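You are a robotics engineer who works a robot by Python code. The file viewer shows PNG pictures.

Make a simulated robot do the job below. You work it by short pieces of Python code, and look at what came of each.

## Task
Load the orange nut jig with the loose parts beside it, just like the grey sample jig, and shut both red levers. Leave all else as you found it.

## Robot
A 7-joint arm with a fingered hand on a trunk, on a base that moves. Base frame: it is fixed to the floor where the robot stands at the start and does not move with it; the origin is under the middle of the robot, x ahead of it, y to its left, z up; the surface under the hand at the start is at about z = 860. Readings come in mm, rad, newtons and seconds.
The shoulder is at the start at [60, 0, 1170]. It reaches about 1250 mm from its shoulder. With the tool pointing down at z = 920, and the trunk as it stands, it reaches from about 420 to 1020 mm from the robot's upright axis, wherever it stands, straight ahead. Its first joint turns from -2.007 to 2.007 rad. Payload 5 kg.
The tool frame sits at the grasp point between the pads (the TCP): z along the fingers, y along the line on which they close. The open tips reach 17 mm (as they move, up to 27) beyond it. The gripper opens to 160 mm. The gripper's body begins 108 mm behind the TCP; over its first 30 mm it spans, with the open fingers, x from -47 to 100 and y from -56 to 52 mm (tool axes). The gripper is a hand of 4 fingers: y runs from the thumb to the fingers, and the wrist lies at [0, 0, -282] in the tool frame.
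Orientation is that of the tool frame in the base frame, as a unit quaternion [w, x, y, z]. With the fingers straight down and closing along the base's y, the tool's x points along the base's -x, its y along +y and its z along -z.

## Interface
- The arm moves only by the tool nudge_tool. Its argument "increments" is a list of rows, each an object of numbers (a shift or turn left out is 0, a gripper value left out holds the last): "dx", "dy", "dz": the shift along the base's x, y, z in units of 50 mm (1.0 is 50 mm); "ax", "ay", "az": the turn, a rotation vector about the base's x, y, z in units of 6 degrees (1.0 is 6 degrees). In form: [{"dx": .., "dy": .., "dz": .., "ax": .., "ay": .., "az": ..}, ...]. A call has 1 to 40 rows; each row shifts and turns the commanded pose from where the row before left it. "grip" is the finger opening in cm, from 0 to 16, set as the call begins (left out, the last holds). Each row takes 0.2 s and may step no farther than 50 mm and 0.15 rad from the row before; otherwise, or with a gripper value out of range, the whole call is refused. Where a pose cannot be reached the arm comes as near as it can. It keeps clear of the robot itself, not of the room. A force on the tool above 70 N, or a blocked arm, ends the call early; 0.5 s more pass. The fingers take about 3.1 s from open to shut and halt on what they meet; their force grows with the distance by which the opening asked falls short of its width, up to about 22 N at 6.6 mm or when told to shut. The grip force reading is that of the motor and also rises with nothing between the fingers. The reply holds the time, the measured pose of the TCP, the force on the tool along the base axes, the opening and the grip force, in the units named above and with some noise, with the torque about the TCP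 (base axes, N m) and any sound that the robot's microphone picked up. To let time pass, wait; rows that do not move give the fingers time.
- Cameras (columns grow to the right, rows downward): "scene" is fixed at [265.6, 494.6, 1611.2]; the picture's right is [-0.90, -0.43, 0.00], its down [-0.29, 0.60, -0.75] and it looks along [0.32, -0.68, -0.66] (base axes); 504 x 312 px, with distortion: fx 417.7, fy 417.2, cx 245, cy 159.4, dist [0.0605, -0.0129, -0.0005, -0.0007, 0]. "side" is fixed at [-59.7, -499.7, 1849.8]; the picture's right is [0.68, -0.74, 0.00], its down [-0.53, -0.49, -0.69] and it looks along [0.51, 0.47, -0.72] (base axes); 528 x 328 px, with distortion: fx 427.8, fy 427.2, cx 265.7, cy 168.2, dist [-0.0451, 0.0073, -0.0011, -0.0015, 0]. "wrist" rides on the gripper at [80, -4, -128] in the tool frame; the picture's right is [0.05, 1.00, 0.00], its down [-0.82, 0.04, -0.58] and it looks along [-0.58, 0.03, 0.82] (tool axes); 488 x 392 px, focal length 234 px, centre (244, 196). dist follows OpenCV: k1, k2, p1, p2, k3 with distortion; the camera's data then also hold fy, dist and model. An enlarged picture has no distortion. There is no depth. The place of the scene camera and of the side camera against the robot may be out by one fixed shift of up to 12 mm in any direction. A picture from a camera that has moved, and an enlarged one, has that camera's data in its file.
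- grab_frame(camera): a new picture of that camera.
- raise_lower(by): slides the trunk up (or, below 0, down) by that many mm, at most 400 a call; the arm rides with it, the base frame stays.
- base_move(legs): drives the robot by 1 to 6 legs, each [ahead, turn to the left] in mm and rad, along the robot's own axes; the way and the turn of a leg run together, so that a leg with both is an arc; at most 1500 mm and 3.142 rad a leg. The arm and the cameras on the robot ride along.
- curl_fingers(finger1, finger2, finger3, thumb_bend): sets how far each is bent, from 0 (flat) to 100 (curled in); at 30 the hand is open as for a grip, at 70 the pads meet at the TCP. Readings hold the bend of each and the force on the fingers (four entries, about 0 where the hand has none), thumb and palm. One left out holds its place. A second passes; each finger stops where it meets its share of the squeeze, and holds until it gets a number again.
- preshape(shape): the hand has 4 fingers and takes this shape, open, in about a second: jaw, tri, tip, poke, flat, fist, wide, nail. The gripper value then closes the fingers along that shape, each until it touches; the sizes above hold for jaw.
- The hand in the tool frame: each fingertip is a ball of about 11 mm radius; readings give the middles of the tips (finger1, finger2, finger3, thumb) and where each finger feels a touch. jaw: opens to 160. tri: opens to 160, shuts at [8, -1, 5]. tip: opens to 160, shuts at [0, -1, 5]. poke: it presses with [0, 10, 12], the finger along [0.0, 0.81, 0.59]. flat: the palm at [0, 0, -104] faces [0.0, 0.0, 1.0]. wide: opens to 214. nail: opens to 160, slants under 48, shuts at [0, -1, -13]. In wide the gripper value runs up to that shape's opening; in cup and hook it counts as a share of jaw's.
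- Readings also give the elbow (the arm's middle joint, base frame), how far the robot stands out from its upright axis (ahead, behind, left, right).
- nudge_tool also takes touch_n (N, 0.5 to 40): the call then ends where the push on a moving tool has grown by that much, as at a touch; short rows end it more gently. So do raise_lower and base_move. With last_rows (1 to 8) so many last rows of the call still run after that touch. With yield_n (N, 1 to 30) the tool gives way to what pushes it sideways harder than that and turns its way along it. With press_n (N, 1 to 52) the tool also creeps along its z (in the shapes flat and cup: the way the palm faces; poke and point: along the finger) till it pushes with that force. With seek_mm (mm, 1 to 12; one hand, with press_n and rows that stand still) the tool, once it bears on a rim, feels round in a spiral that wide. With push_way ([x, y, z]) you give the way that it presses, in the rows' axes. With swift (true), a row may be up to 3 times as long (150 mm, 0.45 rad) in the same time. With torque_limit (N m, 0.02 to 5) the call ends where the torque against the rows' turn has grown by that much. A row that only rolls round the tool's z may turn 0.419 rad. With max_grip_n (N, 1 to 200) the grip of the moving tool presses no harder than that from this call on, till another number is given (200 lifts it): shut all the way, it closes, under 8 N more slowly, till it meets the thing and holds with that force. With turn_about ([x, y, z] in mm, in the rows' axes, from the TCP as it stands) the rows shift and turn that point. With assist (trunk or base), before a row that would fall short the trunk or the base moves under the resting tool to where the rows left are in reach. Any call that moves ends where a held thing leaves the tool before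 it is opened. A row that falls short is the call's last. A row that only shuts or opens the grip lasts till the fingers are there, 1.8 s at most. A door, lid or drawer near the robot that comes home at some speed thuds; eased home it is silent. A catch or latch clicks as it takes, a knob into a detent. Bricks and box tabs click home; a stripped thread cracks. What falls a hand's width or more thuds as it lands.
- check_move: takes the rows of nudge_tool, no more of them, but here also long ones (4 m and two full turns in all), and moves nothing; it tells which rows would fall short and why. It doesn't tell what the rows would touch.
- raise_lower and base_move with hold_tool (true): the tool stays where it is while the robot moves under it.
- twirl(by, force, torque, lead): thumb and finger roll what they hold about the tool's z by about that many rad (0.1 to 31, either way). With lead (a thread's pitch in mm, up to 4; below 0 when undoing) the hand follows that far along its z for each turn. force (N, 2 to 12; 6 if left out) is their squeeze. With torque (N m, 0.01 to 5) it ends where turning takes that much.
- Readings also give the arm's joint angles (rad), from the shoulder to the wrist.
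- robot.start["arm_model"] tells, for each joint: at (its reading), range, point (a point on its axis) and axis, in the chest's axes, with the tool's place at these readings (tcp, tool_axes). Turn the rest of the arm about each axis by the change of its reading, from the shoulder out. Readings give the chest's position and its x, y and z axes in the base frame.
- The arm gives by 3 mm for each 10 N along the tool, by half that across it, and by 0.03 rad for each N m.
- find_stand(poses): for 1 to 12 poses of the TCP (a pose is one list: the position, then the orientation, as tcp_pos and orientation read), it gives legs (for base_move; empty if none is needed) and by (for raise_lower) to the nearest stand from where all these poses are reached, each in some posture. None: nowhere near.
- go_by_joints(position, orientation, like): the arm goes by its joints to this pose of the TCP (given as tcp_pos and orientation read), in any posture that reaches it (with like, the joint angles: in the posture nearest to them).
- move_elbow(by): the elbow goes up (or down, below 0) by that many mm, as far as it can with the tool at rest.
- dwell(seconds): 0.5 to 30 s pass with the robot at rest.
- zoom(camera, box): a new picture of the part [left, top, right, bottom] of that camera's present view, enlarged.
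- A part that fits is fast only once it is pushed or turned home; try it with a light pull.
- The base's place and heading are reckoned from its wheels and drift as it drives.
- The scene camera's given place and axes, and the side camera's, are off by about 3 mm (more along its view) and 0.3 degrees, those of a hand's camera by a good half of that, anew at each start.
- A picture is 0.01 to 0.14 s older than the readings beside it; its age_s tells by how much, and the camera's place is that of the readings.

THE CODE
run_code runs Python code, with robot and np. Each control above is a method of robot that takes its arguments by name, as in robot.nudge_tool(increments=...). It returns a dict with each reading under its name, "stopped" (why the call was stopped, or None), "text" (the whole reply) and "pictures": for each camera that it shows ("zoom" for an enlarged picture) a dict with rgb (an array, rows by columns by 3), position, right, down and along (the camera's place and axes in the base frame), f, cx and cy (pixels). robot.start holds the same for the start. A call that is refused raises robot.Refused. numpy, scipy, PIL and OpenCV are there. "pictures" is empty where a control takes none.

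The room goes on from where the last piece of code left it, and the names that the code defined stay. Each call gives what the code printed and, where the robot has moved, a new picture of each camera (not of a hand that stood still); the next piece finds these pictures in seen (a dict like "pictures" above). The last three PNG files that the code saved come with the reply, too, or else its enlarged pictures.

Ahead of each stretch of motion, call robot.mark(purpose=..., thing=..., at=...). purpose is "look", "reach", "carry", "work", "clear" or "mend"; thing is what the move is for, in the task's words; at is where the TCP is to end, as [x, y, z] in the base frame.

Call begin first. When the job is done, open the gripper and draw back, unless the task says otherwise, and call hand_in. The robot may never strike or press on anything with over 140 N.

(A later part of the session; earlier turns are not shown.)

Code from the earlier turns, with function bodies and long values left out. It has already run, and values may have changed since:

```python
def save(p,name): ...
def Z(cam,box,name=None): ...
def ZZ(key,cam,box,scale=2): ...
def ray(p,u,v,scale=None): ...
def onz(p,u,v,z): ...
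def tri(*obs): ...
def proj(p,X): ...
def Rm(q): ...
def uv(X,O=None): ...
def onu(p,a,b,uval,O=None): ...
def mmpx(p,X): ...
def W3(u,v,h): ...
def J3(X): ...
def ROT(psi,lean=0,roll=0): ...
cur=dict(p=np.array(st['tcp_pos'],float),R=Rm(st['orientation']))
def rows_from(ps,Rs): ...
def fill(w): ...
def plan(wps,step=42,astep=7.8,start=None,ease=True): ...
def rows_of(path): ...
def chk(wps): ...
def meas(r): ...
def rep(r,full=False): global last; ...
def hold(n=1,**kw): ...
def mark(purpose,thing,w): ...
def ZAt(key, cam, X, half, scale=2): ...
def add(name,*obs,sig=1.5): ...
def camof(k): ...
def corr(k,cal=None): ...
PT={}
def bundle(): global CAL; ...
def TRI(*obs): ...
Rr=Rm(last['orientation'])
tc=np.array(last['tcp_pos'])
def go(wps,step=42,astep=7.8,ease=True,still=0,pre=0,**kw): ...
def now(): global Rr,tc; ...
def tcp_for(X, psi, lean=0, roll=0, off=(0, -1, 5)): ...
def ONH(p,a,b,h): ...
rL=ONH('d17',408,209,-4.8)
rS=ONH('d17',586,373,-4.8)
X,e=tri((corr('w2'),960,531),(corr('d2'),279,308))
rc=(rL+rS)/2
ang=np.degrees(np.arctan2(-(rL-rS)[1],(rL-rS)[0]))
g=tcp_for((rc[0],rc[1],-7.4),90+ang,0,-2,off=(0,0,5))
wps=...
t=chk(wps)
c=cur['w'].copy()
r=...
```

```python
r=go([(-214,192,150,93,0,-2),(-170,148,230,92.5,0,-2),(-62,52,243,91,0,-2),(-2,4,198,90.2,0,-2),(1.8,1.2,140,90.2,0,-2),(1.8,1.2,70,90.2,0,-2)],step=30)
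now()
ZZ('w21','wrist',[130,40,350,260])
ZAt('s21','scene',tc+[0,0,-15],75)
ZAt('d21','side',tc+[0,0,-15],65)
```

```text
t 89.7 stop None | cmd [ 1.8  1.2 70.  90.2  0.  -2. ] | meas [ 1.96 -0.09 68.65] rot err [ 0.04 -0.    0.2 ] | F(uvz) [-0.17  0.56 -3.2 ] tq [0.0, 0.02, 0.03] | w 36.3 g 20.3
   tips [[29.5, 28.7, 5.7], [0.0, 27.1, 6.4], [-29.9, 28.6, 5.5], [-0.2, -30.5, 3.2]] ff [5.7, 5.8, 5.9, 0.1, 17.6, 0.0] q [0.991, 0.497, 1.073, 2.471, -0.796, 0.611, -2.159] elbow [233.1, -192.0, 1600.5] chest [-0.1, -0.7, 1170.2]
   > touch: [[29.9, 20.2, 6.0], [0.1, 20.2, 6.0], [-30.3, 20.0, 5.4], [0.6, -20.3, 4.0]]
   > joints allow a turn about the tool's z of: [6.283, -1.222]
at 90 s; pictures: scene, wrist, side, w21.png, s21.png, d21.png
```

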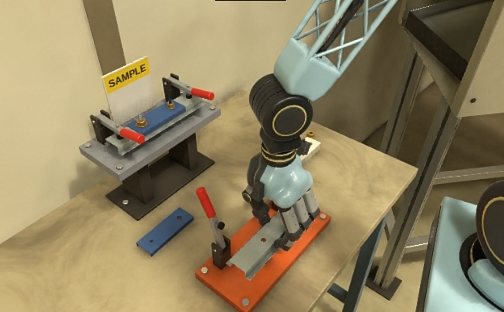

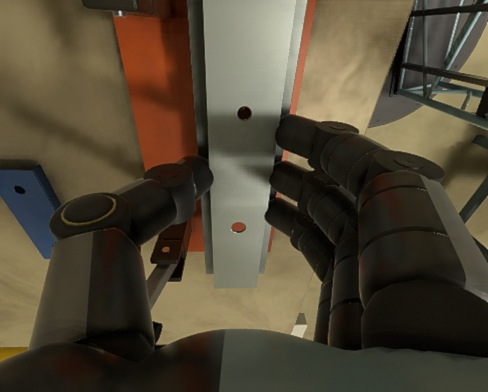

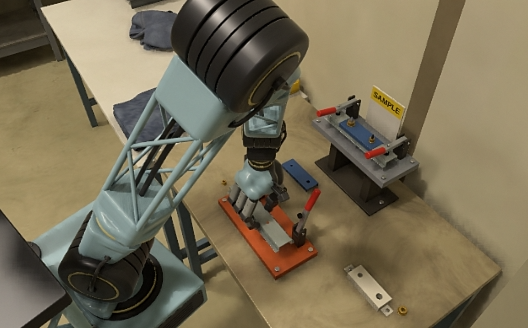

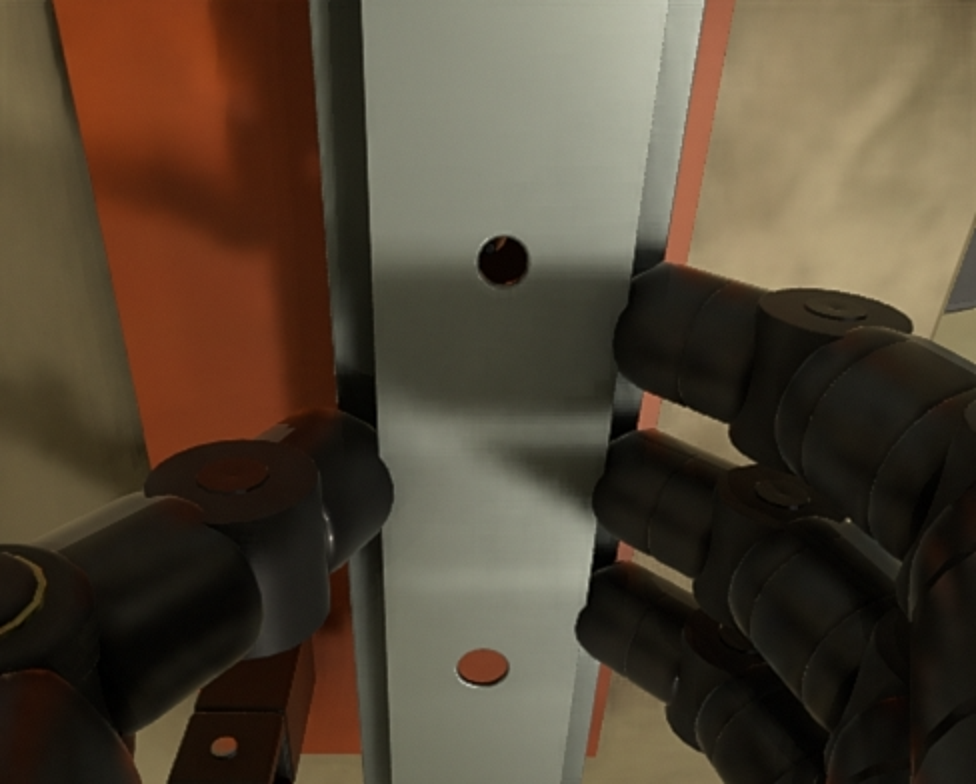

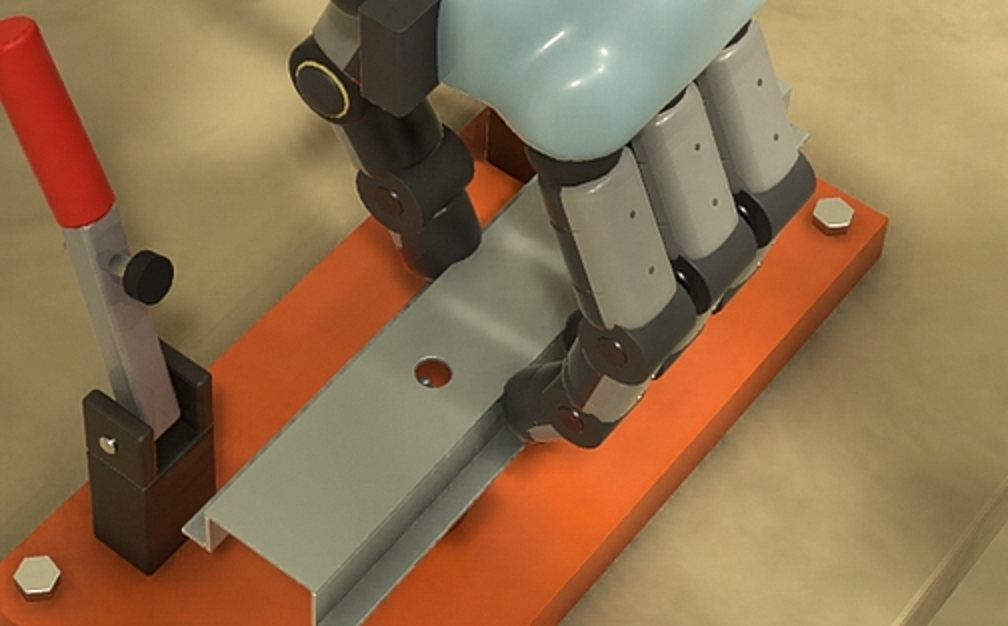

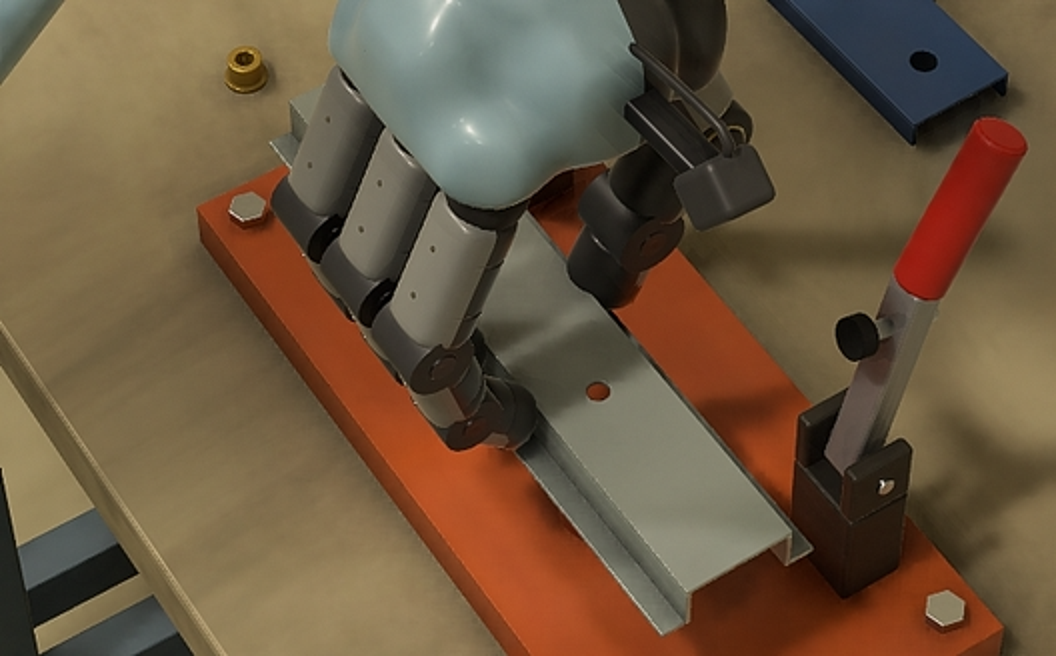

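```python
ZZ('w21b','wrist',[224,97,264,129])
ZAt('s21b','scene',W3(43,2,66),14)
print('holeL',TRI(('w21',482.5,667),('s21',433,371.5)))
print('holeS',TRI(('w21',503,261),('d21',597.5,391)))
print('tipS',ONH('s21',425,381,61),'tipB',ONH('w21',489,248,61))
print('tips earlier',ONH('s15',396,329,61),ONH('s15',625.5,100,61))
print('corners',ONH('s21',316,592,67),ONH('s21',207,515,67),ONH('d21',688,594,67),ONH('d21',790,536,67))
```

```text
holeL (array([42.98,  0.11, 66.83]), [0.18, 0.18])
holeS (array([-40.63,   0.25,  67.53]), [0.53, 0.53])
tipS [43.56  2.6  61.  ] tipB [-41.14   2.51  61.  ]
tips earlier [42.87  2.95 61.  ] [-40.48   2.43  61.  ]
corners [121.23 -20.71  67.  ] [121.59  18.04  67.  ] [-118.79  -18.8    67.  ] [-118.67   19.54   67.  ]
at 90 s; pictures: w21b.png, s21b.png
```

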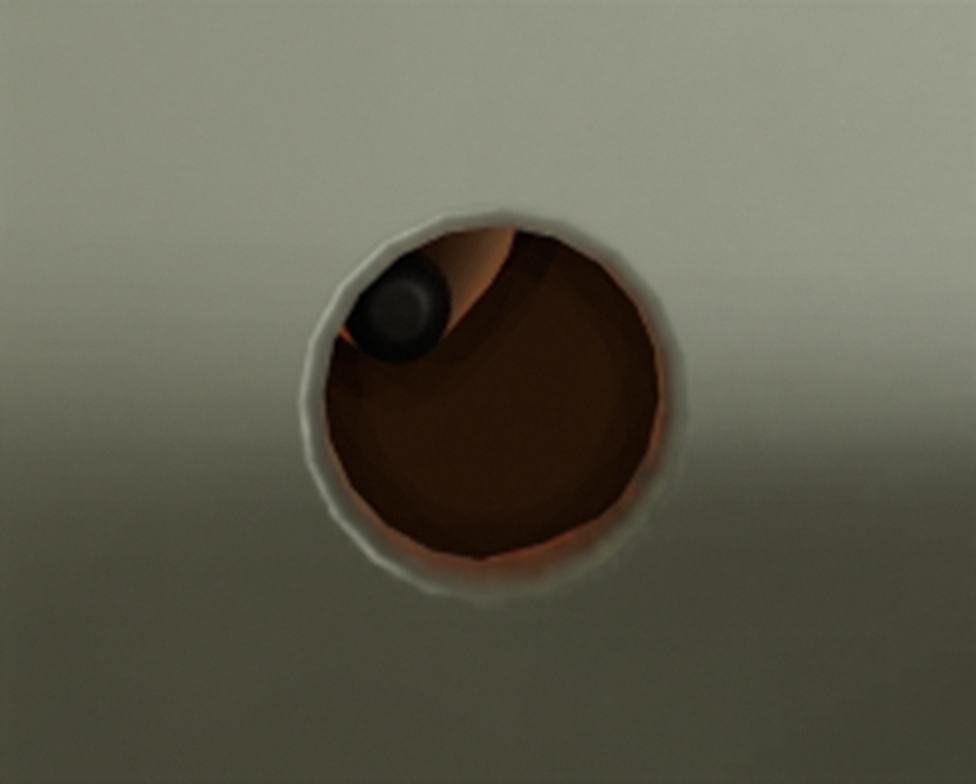

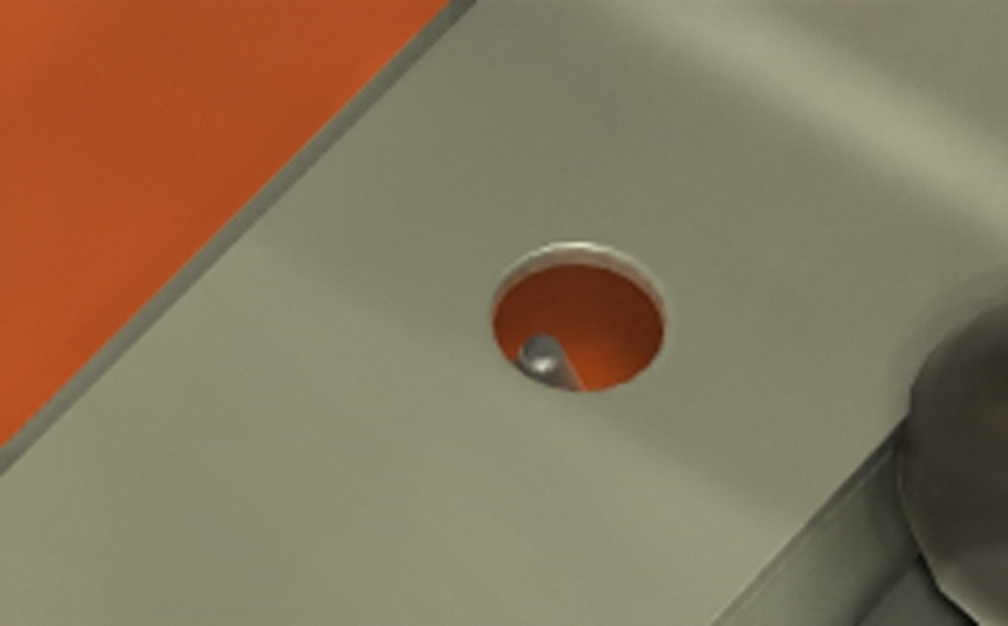

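```python
r=go([(2.0,3.1,66,89.9,0,-2)],step=5,ease=False)
e=np.array([2.0,2.3])-J3(r['tcp_pos'])[:2];print('left',e)
if np.abs(e).max()<2:
    c=cur['w'][:2]+0.5*e
    r=go([(c[0],c[1],63,89.9,0,-2),(c[0],c[1],30,89.9,0,-2)],step=2.5,touch_n=8,ease=False)
now()
ZZ('w22','wrist',[130,40,350,260])
ZAt('s22','scene',tc+[0,0,-15],75)
ZAt('d22','side',tc+[0,0,-15],65)
```

```text
t 90.4 stop None | cmd [ 2.   3.1 66.  89.9  0.  -2. ] | meas [ 2.02  2.17 65.45] rot err [ 0.04 -0.01 -0.08] | F(uvz) [-0.12 -0.07 -2.8 ] tq [-0.02, -0.02, -0.03] | w 36.3 g 20.2
   tips [[29.5, 28.7, 5.7], [0.0, 27.1, 6.4], [-29.9, 28.6, 5.5], [-0.2, -30.5, 3.2]] ff [5.9, 5.8, 6.0, 0.1, 17.6, 0.1] q [0.972, 0.504, 1.054, 2.468, -0.808, 0.604, -2.14] elbow [238.3, -193.1, 1596.9] chest [-0.2, -0.7, 1170.2]
   > touch: [[30.7, 19.9, 6.1], [0.0, 20.1, 6.5], [-29.9, 20.6, 6.1], [-0.5, -20.1, 3.4]]
   > joints allow a turn about the tool's z of: [6.283, -1.222]
left [-0.02  0.13]
t 93.9 stop stopped in row 15: the force on the tool changed by as much as was asked; the commanded pose now lies on the row's line, as far along as the tool got | cmd [ 1.99  3.17 35.46 89.9   0.   -2.  ] | meas [ 1.49  3.74 35.45] rot err [ 0.04 -0.01 -0.08] | F(uvz) [-0.14  0.24 -1.2 ] tq [-0.01, 0.03, 0.0] | w 36.6 g 20.1
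   tips [[29.5, 28.7, 5.7], [0.0, 27.1, 6.4], [-29.9, 28.6, 5.5], [-0.2, -30.5, 3.2]] ff [6.1, 6.1, 6.4, 0.0, 18.5, 0.1] q [0.878, 0.55, 0.941, 2.475, -0.913, 0.552, -2.053] elbow [266.7, -195.7, 1585.7] chest [0.1, -0.8, 1170.1]
   > touch: [[30.4, 20.4, 5.7], [0.2, 19.2, 6.5], [-30.0, 20.2, 4.5], [-0.1, -19.1, 3.9]]
   > joints allow a turn about the tool's z of: [6.283, -1.222]
   > stopped in row 15: the force on the tool changed by as much as was asked; the commanded pose now lies on the row's line, as far along as the tool got
at 94 s; pictures: scene, wrist, side, w22.png, s22.png, d22.png
```

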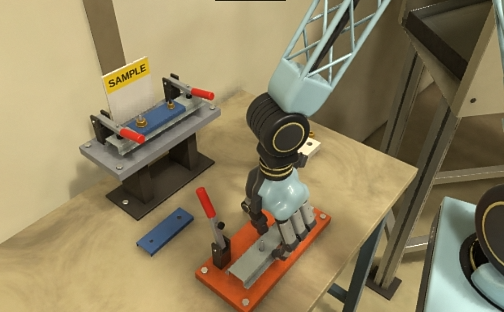

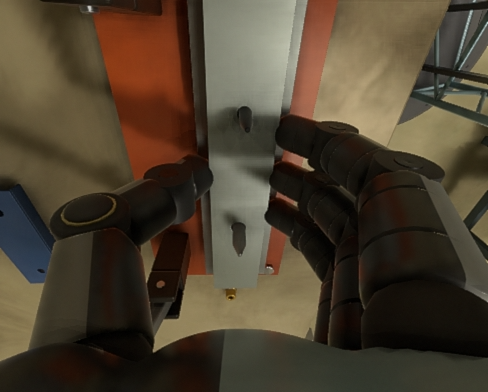

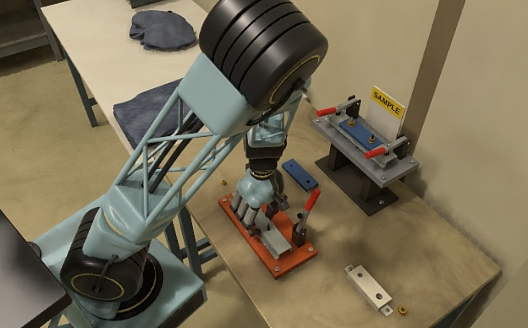

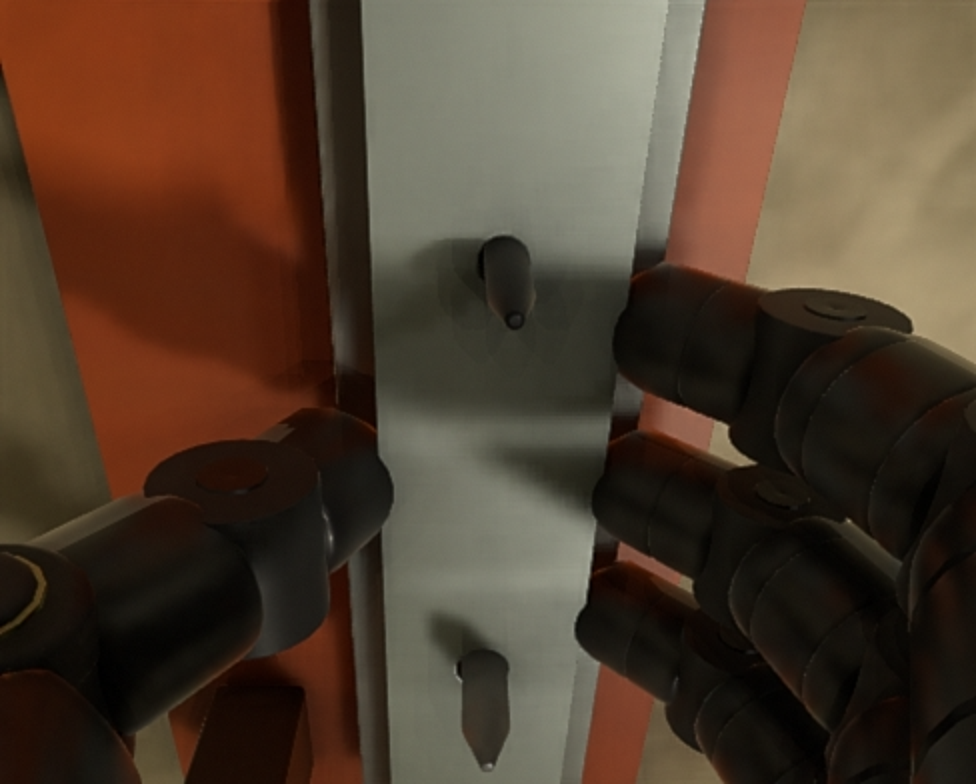

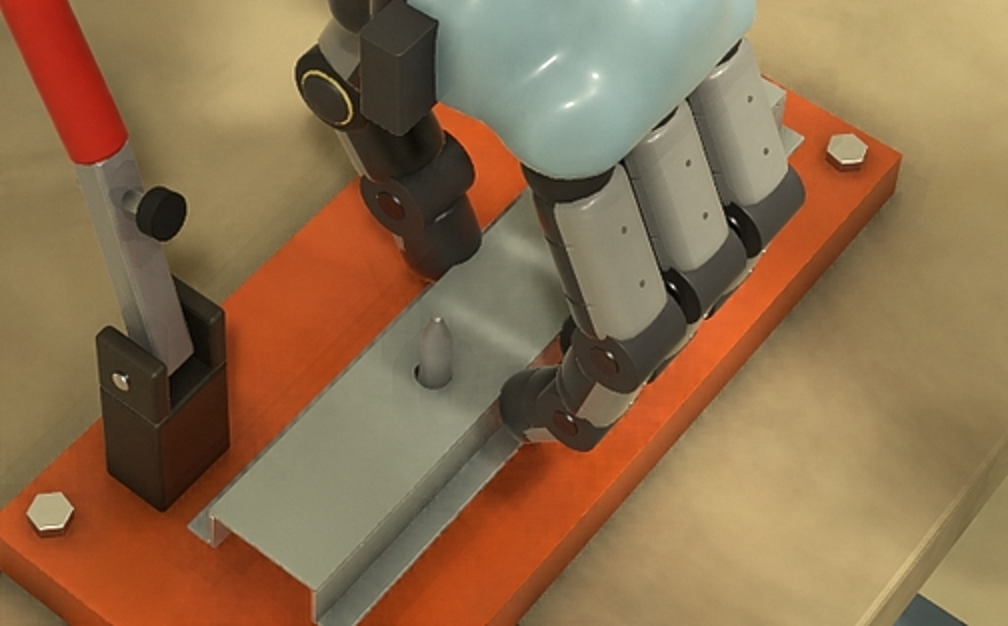

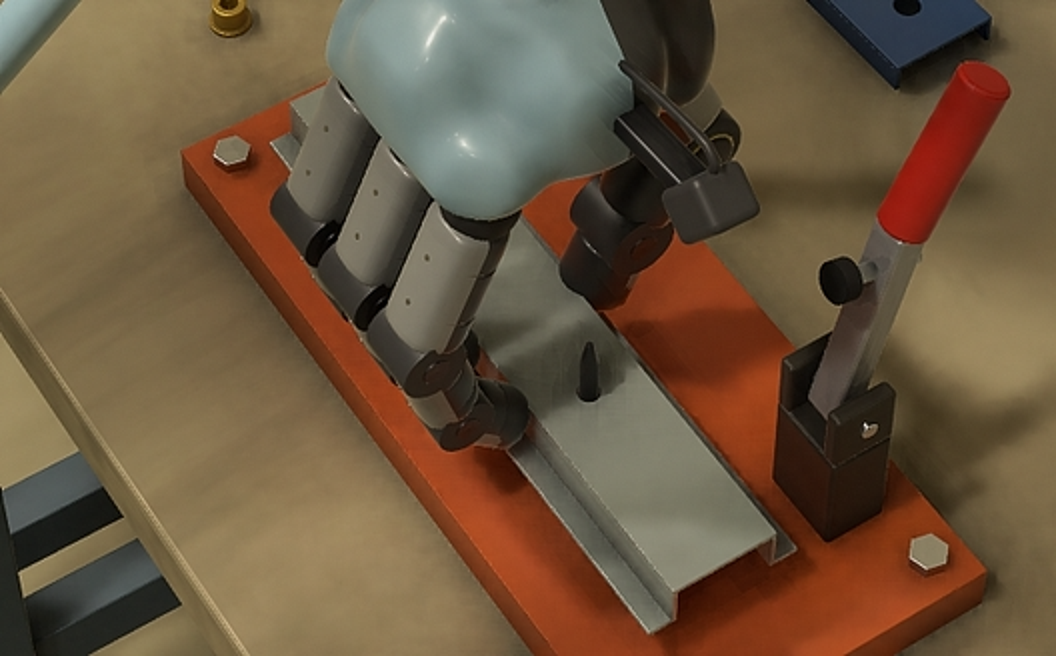

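```python
bL=J3(PT['blueL']);bS=J3(PT['blueS']);bc=(bL+bS)/2;ang=np.degrees(np.arctan2(-(bS-bL)[1],(bS-bL)[0]));print(bc,ang)
print('handle',J3(PT['S_lev1end']),'pedestal corner',ONH('s_hand',582,468,-22),'leg',ONH('s_hand',612,406,-16),ONH('s_hand',645,385,-16))
ps=90+ang
wps=[(2,3,70,90,0,-1),(3,4,125,90),(20,20,200,90),(100,108,238,90),(168,183,205,ps),(171,189,125,ps),(165,192,65,ps),(126,202,28,ps),(bc[0]+0.5,bc[1]-9.5,12,ps),(bc[0]+0.5,bc[1]-9.5,0,ps)]
t=chk(wps);print(t)
if t.startswith('every'):
    mark('clear','grey rail',(2,3,125))
    r=hold(1,grip=5.5)
    if r['width']>48:
        mark('reach','blue plate',(bc[0],bc[1]-10,-5))
        r=go(wps[:7],step=36,grip=7.4)
        now()
        ZAt('s23','scene',tc+[0,0,110],130)
        ZAt('d23','side',tc+[0,0,110],90)
```

```text
[110.53 218.99  -9.02] 1.4964154780107124
handle [ 98.59 258.9  218.28] pedestal corner [127.02 297.92 -22.  ] leg [ 86.55 317.44 -16.  ] [ 62.25 315.3  -16.  ]
every row is in reach
fingertips at the last pose, as now bent (base frame): [[639.0, 16.0, 876.0], [645.0, 45.0, 876.0], [652.0, 74.0, 876.0], [702.0, 32.0, 878.0]]
t 95.2 stop None | cmd [ 1.99  3.17 35.46 89.9   0.   -2.  ] | meas [ 1.51  3.84 35.35] rot err [ 0.04 -0.01 -0.08] | F(uvz) [-0.19  0.05  0.8 ] tq [0.0, -0.04, 0.01] | w 54.7 g 0.1
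   tips [[30.4, 37.3, 6.4], [-0.9, 39.2, 6.1], [-29.9, 38.2, 6.0], [-0.6, -39.8, 3.5]] ff [0.0, 0.1, 0.0, 0.1, 0.1, 0.0] q [0.876, 0.55, 0.941, 2.475, -0.915, 0.55, -2.053] elbow [266.7, -195.7, 1585.7] chest [0.0, -0.8, 1170.2]
   > mean force: [-0.29, -0.34, 0.07]
   > joints allow a turn about the tool's z of: [6.283, -1.222]
t 99.1 stop None | cmd [165.  192.   65.   91.5   0.    0. ] | meas [164.45 193.15  65.25] rot err [ 0.07 -0.09 -0.04] | F(uvz) [0.2  0.36 0.5 ] tq [0.02, -0.02, 0.01] | w 72.9 g 0.1
   tips [[30.2, 47.4, 6.3], [-0.2, 46.7, 5.8], [-29.4, 46.6, 5.1], [0.1, -48.5, 3.8]] ff [0.0, 0.1, 0.1, 0.0, 0.0, 0.0] q [0.552, 0.81, 0.96, 1.927, -0.871, 0.89, -2.053] elbow [403.5, -167.2, 1496.8] chest [0.2, -0.7, 1170.1]
   > joints allow a turn about the tool's z of: [6.283, -1.222]
at 99 s; pictures: scene, wrist, side, s23.png, d23.png
```

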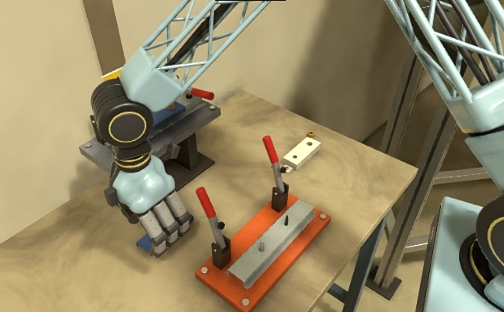

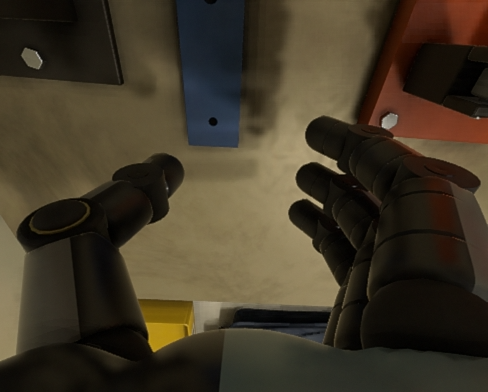

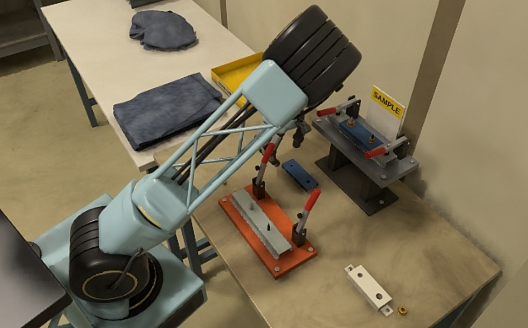

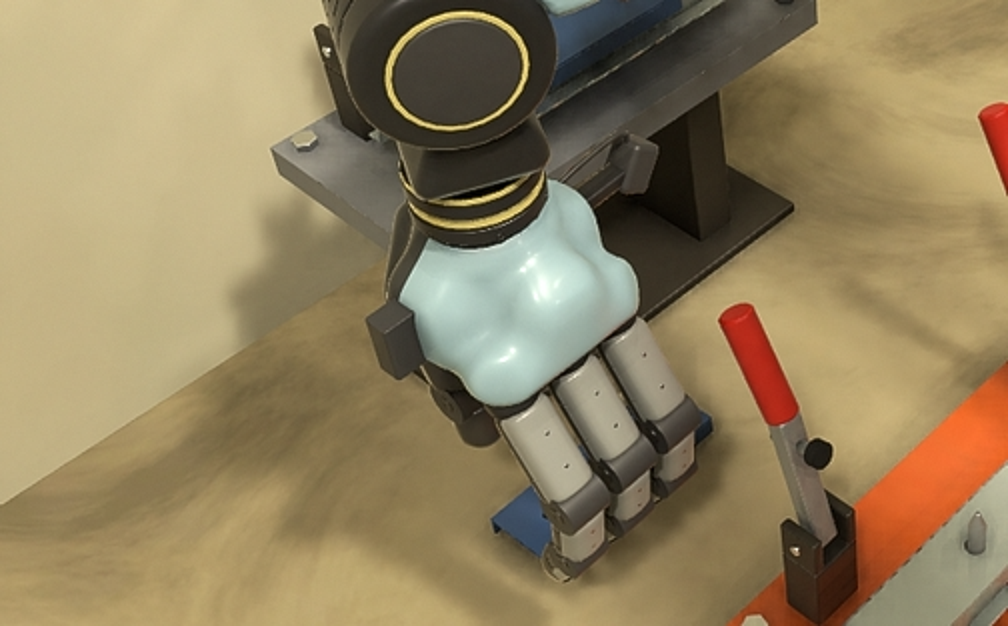

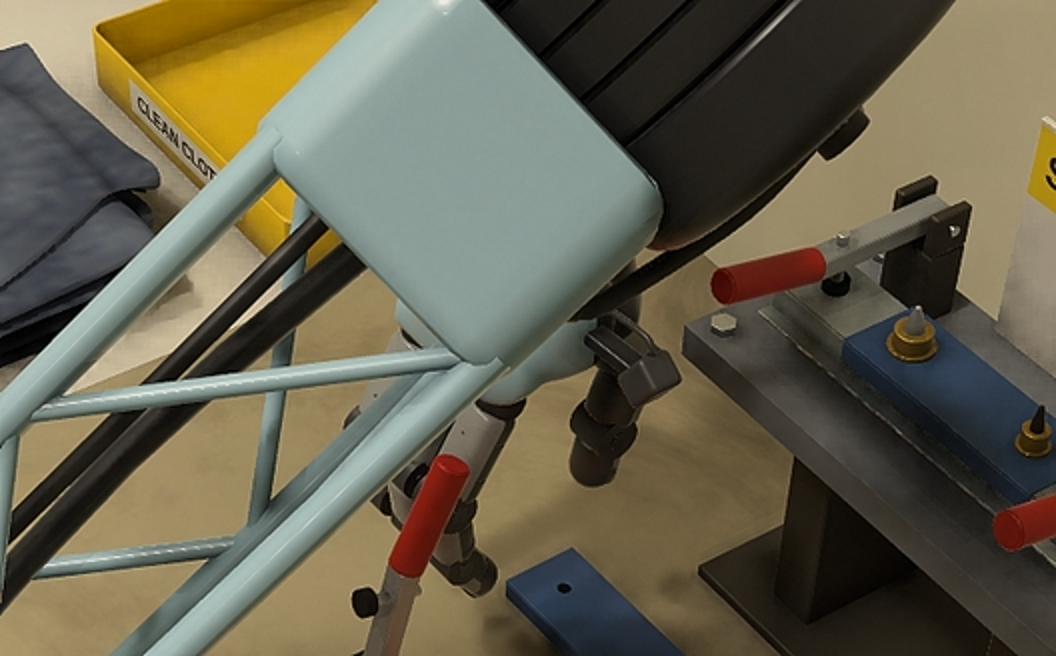

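```python
r=go([(128,202,30,ps),(bc[0]+0.8,bc[1]-9.5,13,ps),(bc[0]+0.8,bc[1]-9.5,1,ps)],step=22)
if not r['stopped']:
    r=go([(bc[0]+0.8,bc[1]-9.5,-9,ps)],step=1.5,ease=False,touch_n=3)
now()
ZZ('w24','wrist',[110,40,370,270])
ZAt('s24','scene',tc+[0,0,110],130)
ZAt('d24','side',tc+[0,0,110],90)
```

```text
t 100.7 stop None | cmd [111.33 209.49   1.    91.5    0.     0.  ] | meas [110.43 208.37   1.55] rot err [-0.09 -0.07 -0.04] | F(uvz) [-0.41 -0.41 -0.4 ] tq [0.01, 0.02, -0.01] | w 72.9 g 0.1
   tips [[30.2, 47.4, 6.3], [-0.2, 46.7, 5.8], [-29.4, 46.6, 5.1], [0.1, -48.5, 3.8]] ff [0.0, 0.0, 0.1, 0.1, 0.1, 0.1] q [0.595, 0.885, 0.88, 1.944, -0.97, 0.808, -2.072] elbow [414.7, -195.7, 1467.7] chest [0.0, -0.7, 1169.9]
   > joints allow a turn about the tool's z of: [6.283, -1.047]
t 102.1 stop stopped in row 5: the force on the tool changed by as much as was asked; the commanded pose now lies on the row's line, as far along as the tool got | cmd [111.33 209.49  -4.35  91.5    0.     0.  ] | meas [112.64 209.35  -4.35] rot err [ 0.07 -0.09 -0.04] | F(uvz) [ 0.22 -0.78  1.  ] tq [0.0, 0.03, -0.01] | w 73.3 g 0.1
   tips [[30.2, 47.4, 6.3], [-0.2, 46.7, 5.8], [-29.4, 46.6, 5.1], [0.1, -48.5, 3.8]] ff [0.5, 0.6, 0.0, 0.0, 0.0, 0.0] q [0.588, 0.89, 0.871, 1.943, -0.976, 0.805, -2.068] elbow [417.1, -200.7, 1463.3] chest [0.0, -0.7, 1169.9]
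   > touch: [[29.4, 48.2, 19.3], [-2.3, 47.8, 19.4], -, -]
   > joints allow a turn about the tool's z of: [6.283, -1.047]
   > stopped in row 5: the force on the tool changed by as much as was asked; the commanded pose now lies on the row's line, as far along as the tool got
at 102 s; pictures: scene, wrist, side, w24.png, s24.png, d24.png
```

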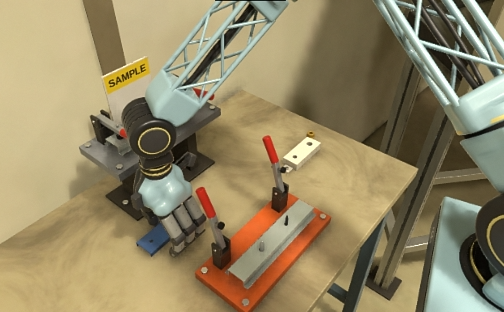

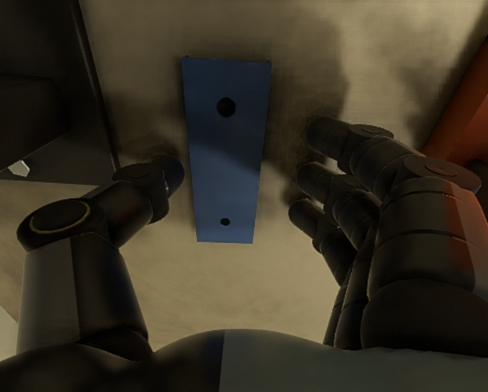

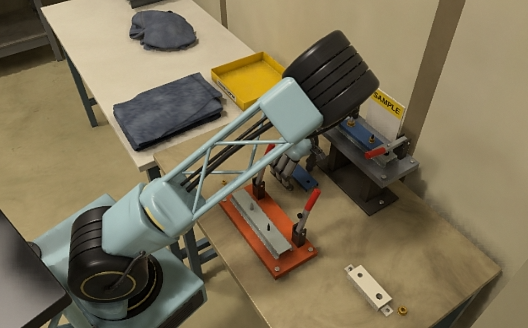

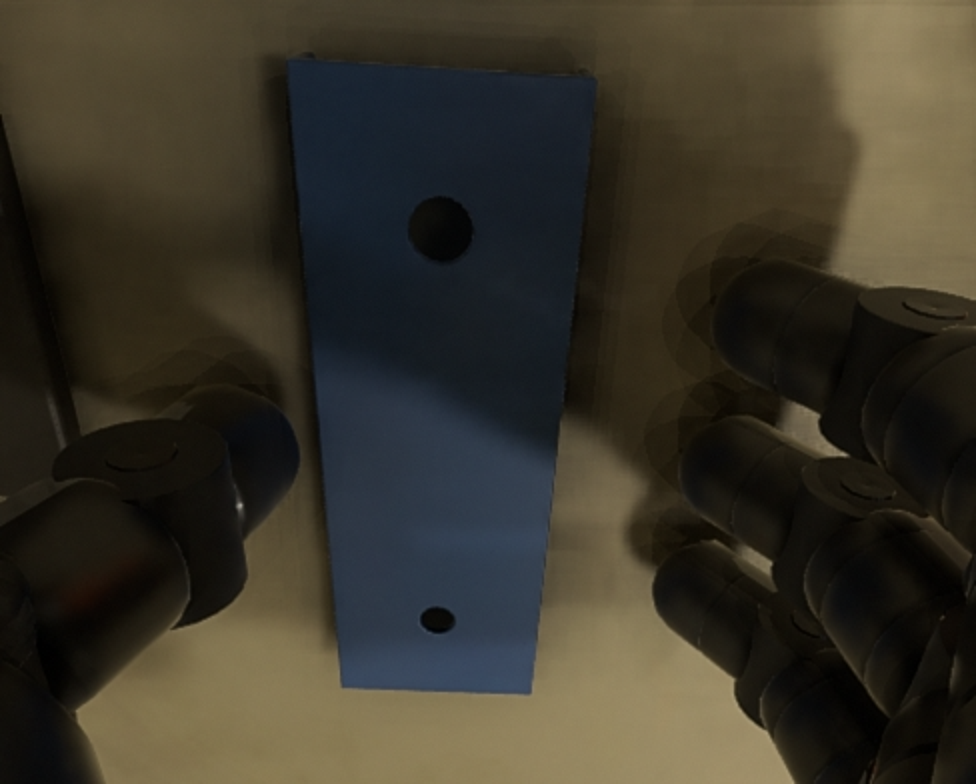

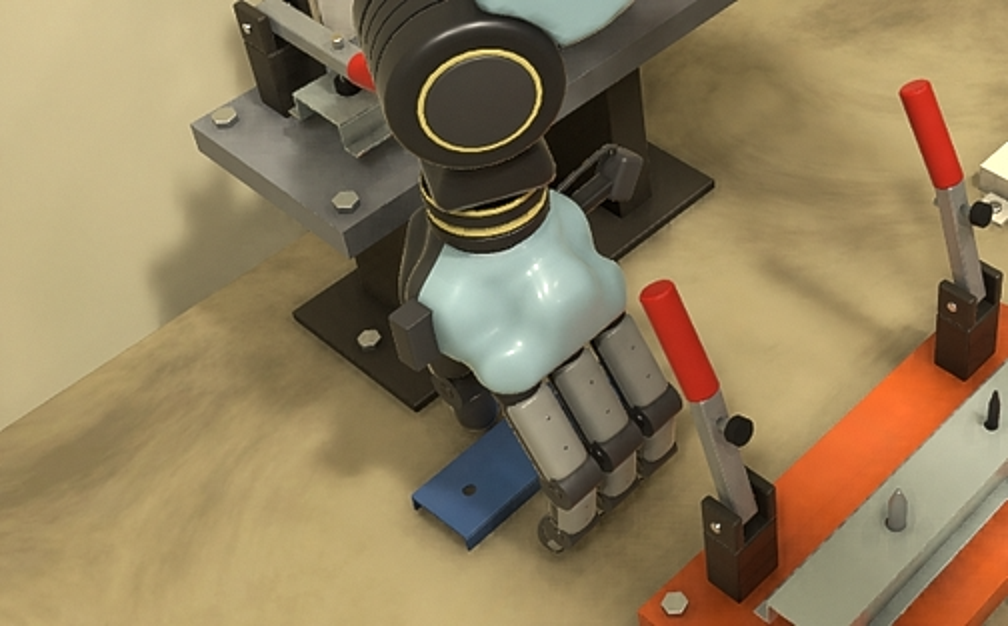

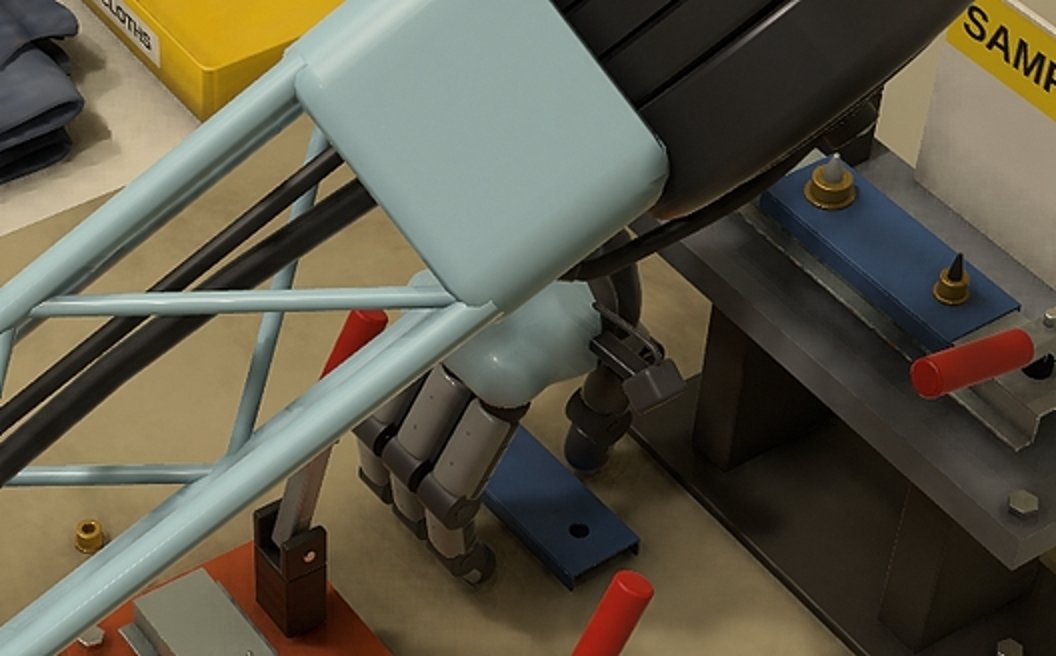

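```python
r=hold(8,grip=0,max_grip_n=18)
if r['grasp_force']<14: r=hold(3)
now();ZZ('w25','wrist',[110,40,370,270])
c=cur['w'].copy()
if r['finger forces'][4]>6 and r['width']>38:
    mark('carry','blue plate',(1,2.5,41))
    r=go([(c[0],c[1],6,ps),(c[0]+12,c[1]-6,24,ps)],step=10)
    now();ZZ('w26','wrist',[110,40,370,270]);ZAt('s26','scene',tc+[0,0,-10],60)
```

```text
t 105.9 stop None | cmd [111.33 209.49  -4.35  91.5    0.     0.  ] | meas [110.97 209.26  -2.75] rot err [-0.25 -0.05 -0.12] | F(uvz) [-0.14  0.66  0.3 ] tq [-0.04, -0.09, -0.03] | w 40.4 g 18.0
   tips [[29.6, 18.7, 5.8], [0.3, 20.3, 6.8], [-29.5, 20.0, 5.4], [0.3, -43.0, 4.0]] ff [5.9, 5.9, 4.9, 0.0, 17.0, 0.0] q [0.59, 0.888, 0.871, 1.943, -0.977, 0.801, -2.066] elbow [417.2, -197.1, 1463.8] chest [0.0, -0.7, 1169.9]
   > mean force: [0.1, -0.09, 0.68]
   > touch: [[29.8, 11.2, 5.8], [0.5, 12.3, 6.4], [-29.7, 11.4, 5.6], [-0.3, -34.6, 5.9]]
   > joints allow a turn about the tool's z of: [6.283, -1.047]
t 107.2 stop None | cmd [123.33 203.49  24.    91.5    0.     0.  ] | meas [121.89 203.09  26.15] rot err [-0.18 -0.14 -0.12] | F(uvz) [-0.61 -0.36 -1.2 ] tq [0.01, 0.02, 0.0] | w 28.6 g 18.4
   tips [[29.8, 12.2, 5.1], [-0.8, 12.9, 6.2], [-29.4, 13.5, 3.9], [0.2, -35.6, 3.0]] ff [4.9, 4.3, 3.8, 0.0, 14.7, 0.0] q [0.595, 0.848, 0.909, 1.948, -0.929, 0.834, -2.077] elbow [405.3, -193.6, 1482.4] chest [0.1, -0.7, 1169.9]
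   > touch: [[30.1, 4.4, 7.2], [0.5, 5.5, 8.1], [-30.0, 5.3, 6.6], [5.9, -39.3, 16.7]]
   > joints allow a turn about the tool's z of: [6.283, -1.047]
at 107 s; pictures: scene, wrist, side, w25.png, w26.png, s26.png
```

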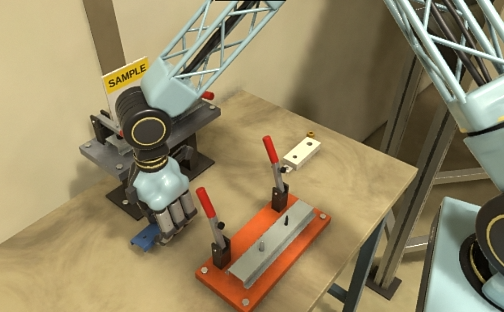

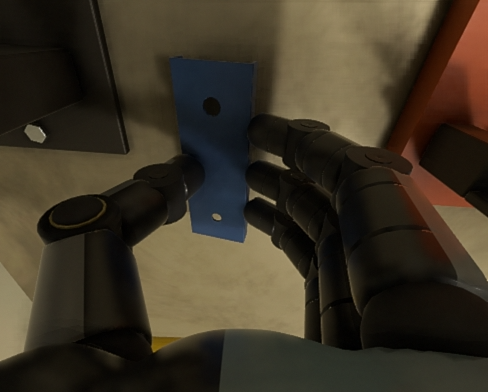

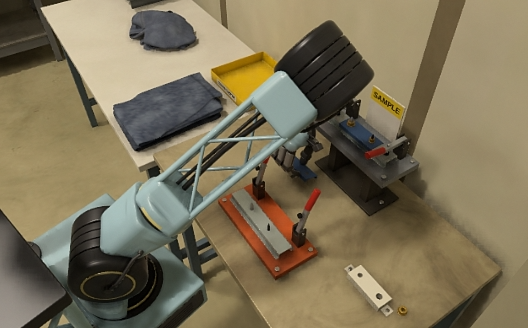

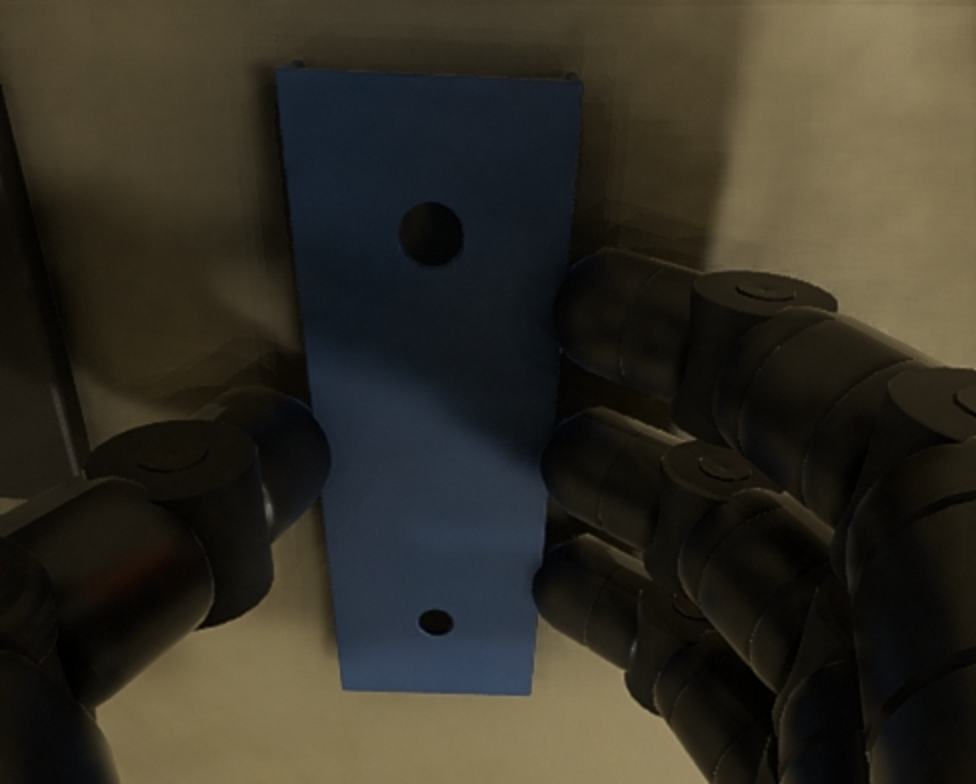

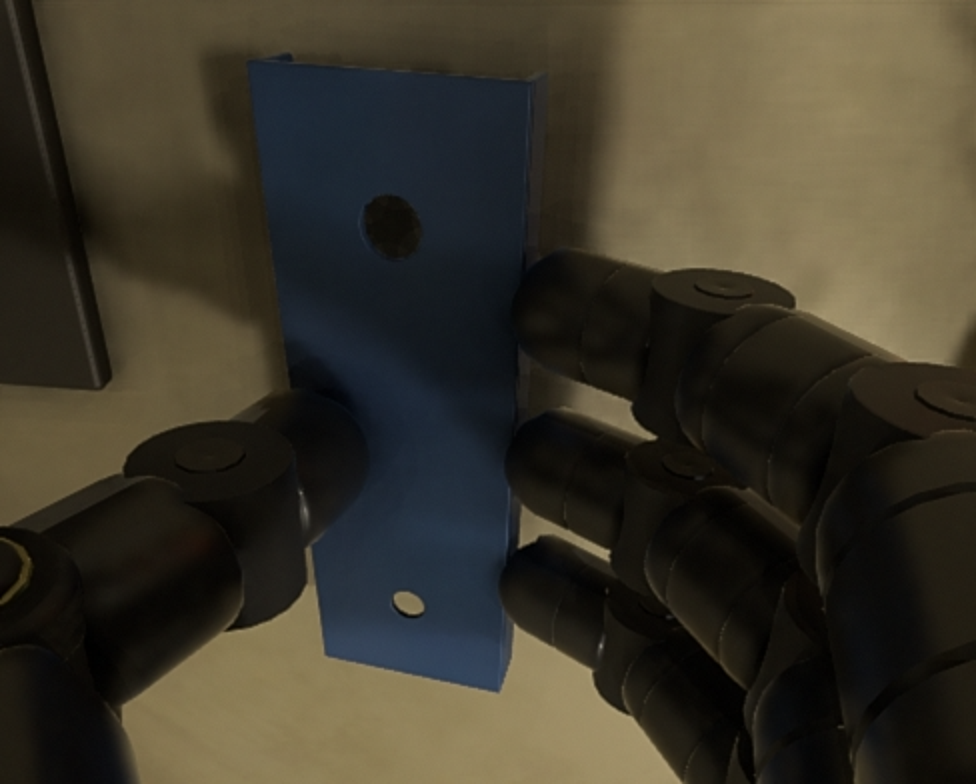

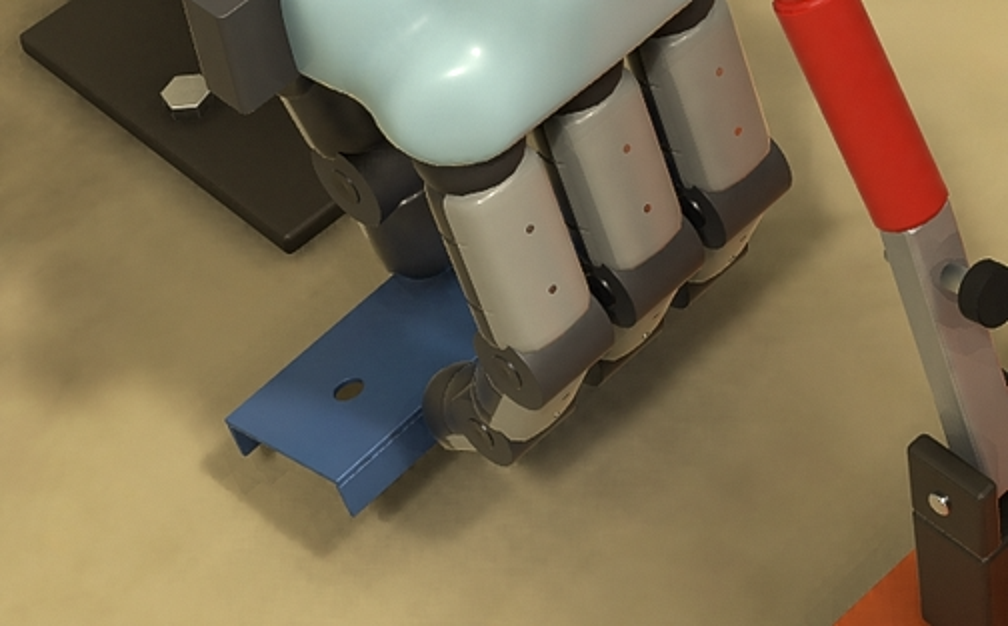

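```python
c=cur['w'].copy()
mark('mend','blue plate',(c[0]+8,c[1]-8,5))
r=go([(c[0]+6,c[1]-7,14,ps),(c[0]+6,c[1]-7,-3,ps)],step=3,ease=False,touch_n=3)
now();ZZ('w27','wrist',[110,40,370,270])
r=hold(1,grip=7.0)
now();ZZ('w28','wrist',[110,40,370,270]);ZAt('s28','scene',tc+[0,0,-10],60)
```

```text
t 109.8 stop stopped in row 10: the force on the tool changed by as much as was asked; the commanded pose now lies on the row's line, as far along as the tool got | cmd [129.33 196.49   6.65  91.5    0.     0.  ] | meas [128.49 196.16   6.65] rot err [-0.16  0.02 -0.12] | F(uvz) [ 0.24 -0.27 -1.2 ] tq [0.04, -0.01, -0.02] | w 28.1 g 17.3
   tips [[30.1, 11.9, 5.7], [-0.8, 12.9, 6.2], [-29.4, 13.5, 3.9], [0.0, -36.0, 3.7]] ff [4.8, 4.3, 4.1, 0.0, 17.7, 0.0] q [0.565, 0.864, 0.88, 1.962, -0.958, 0.799, -2.04] elbow [411.9, -185.2, 1471.0] chest [0.0, -0.7, 1169.8]
   > touch: [[29.6, 4.4, 8.0], [0.3, 3.6, 7.2], [-29.8, 5.2, 6.8], [6.3, -39.4, 16.6]]
   > joints allow a turn about the tool's z of: [6.283, -1.047]
   > stopped in row 10: the force on the tool changed by as much as was asked; the commanded pose now lies on the row's line, as far along as the tool got
t 111.7 stop None | cmd [129.33 196.49   6.65  91.5    0.     0.  ] | meas [128.51 196.26   6.55] rot err [-0.18 -0.14 -0.12] | F(uvz) [ 0.2   0.78 -0.4 ] tq [0.01, 0.01, 0.0] | w 77.0 g 0.0
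   tips [[30.1, 45.0, 5.3], [-0.5, 46.3, 6.7], [-30.0, 45.2, 5.9], [-0.2, -54.4, 3.7]] ff [0.0, 0.1, 0.0, 0.1, 0.1, 0.0] q [0.564, 0.866, 0.878, 1.962, -0.958, 0.801, -2.039] elbow [414.7, -181.7, 1474.4] chest [0.0, -0.7, 1169.9]
   > mean force: [-0.13, -0.03, -0.26]
   > joints allow a turn about the tool's z of: [6.283, -1.047]
at 112 s; pictures: scene, wrist, side, w27.png, w28.png, s28.png
```

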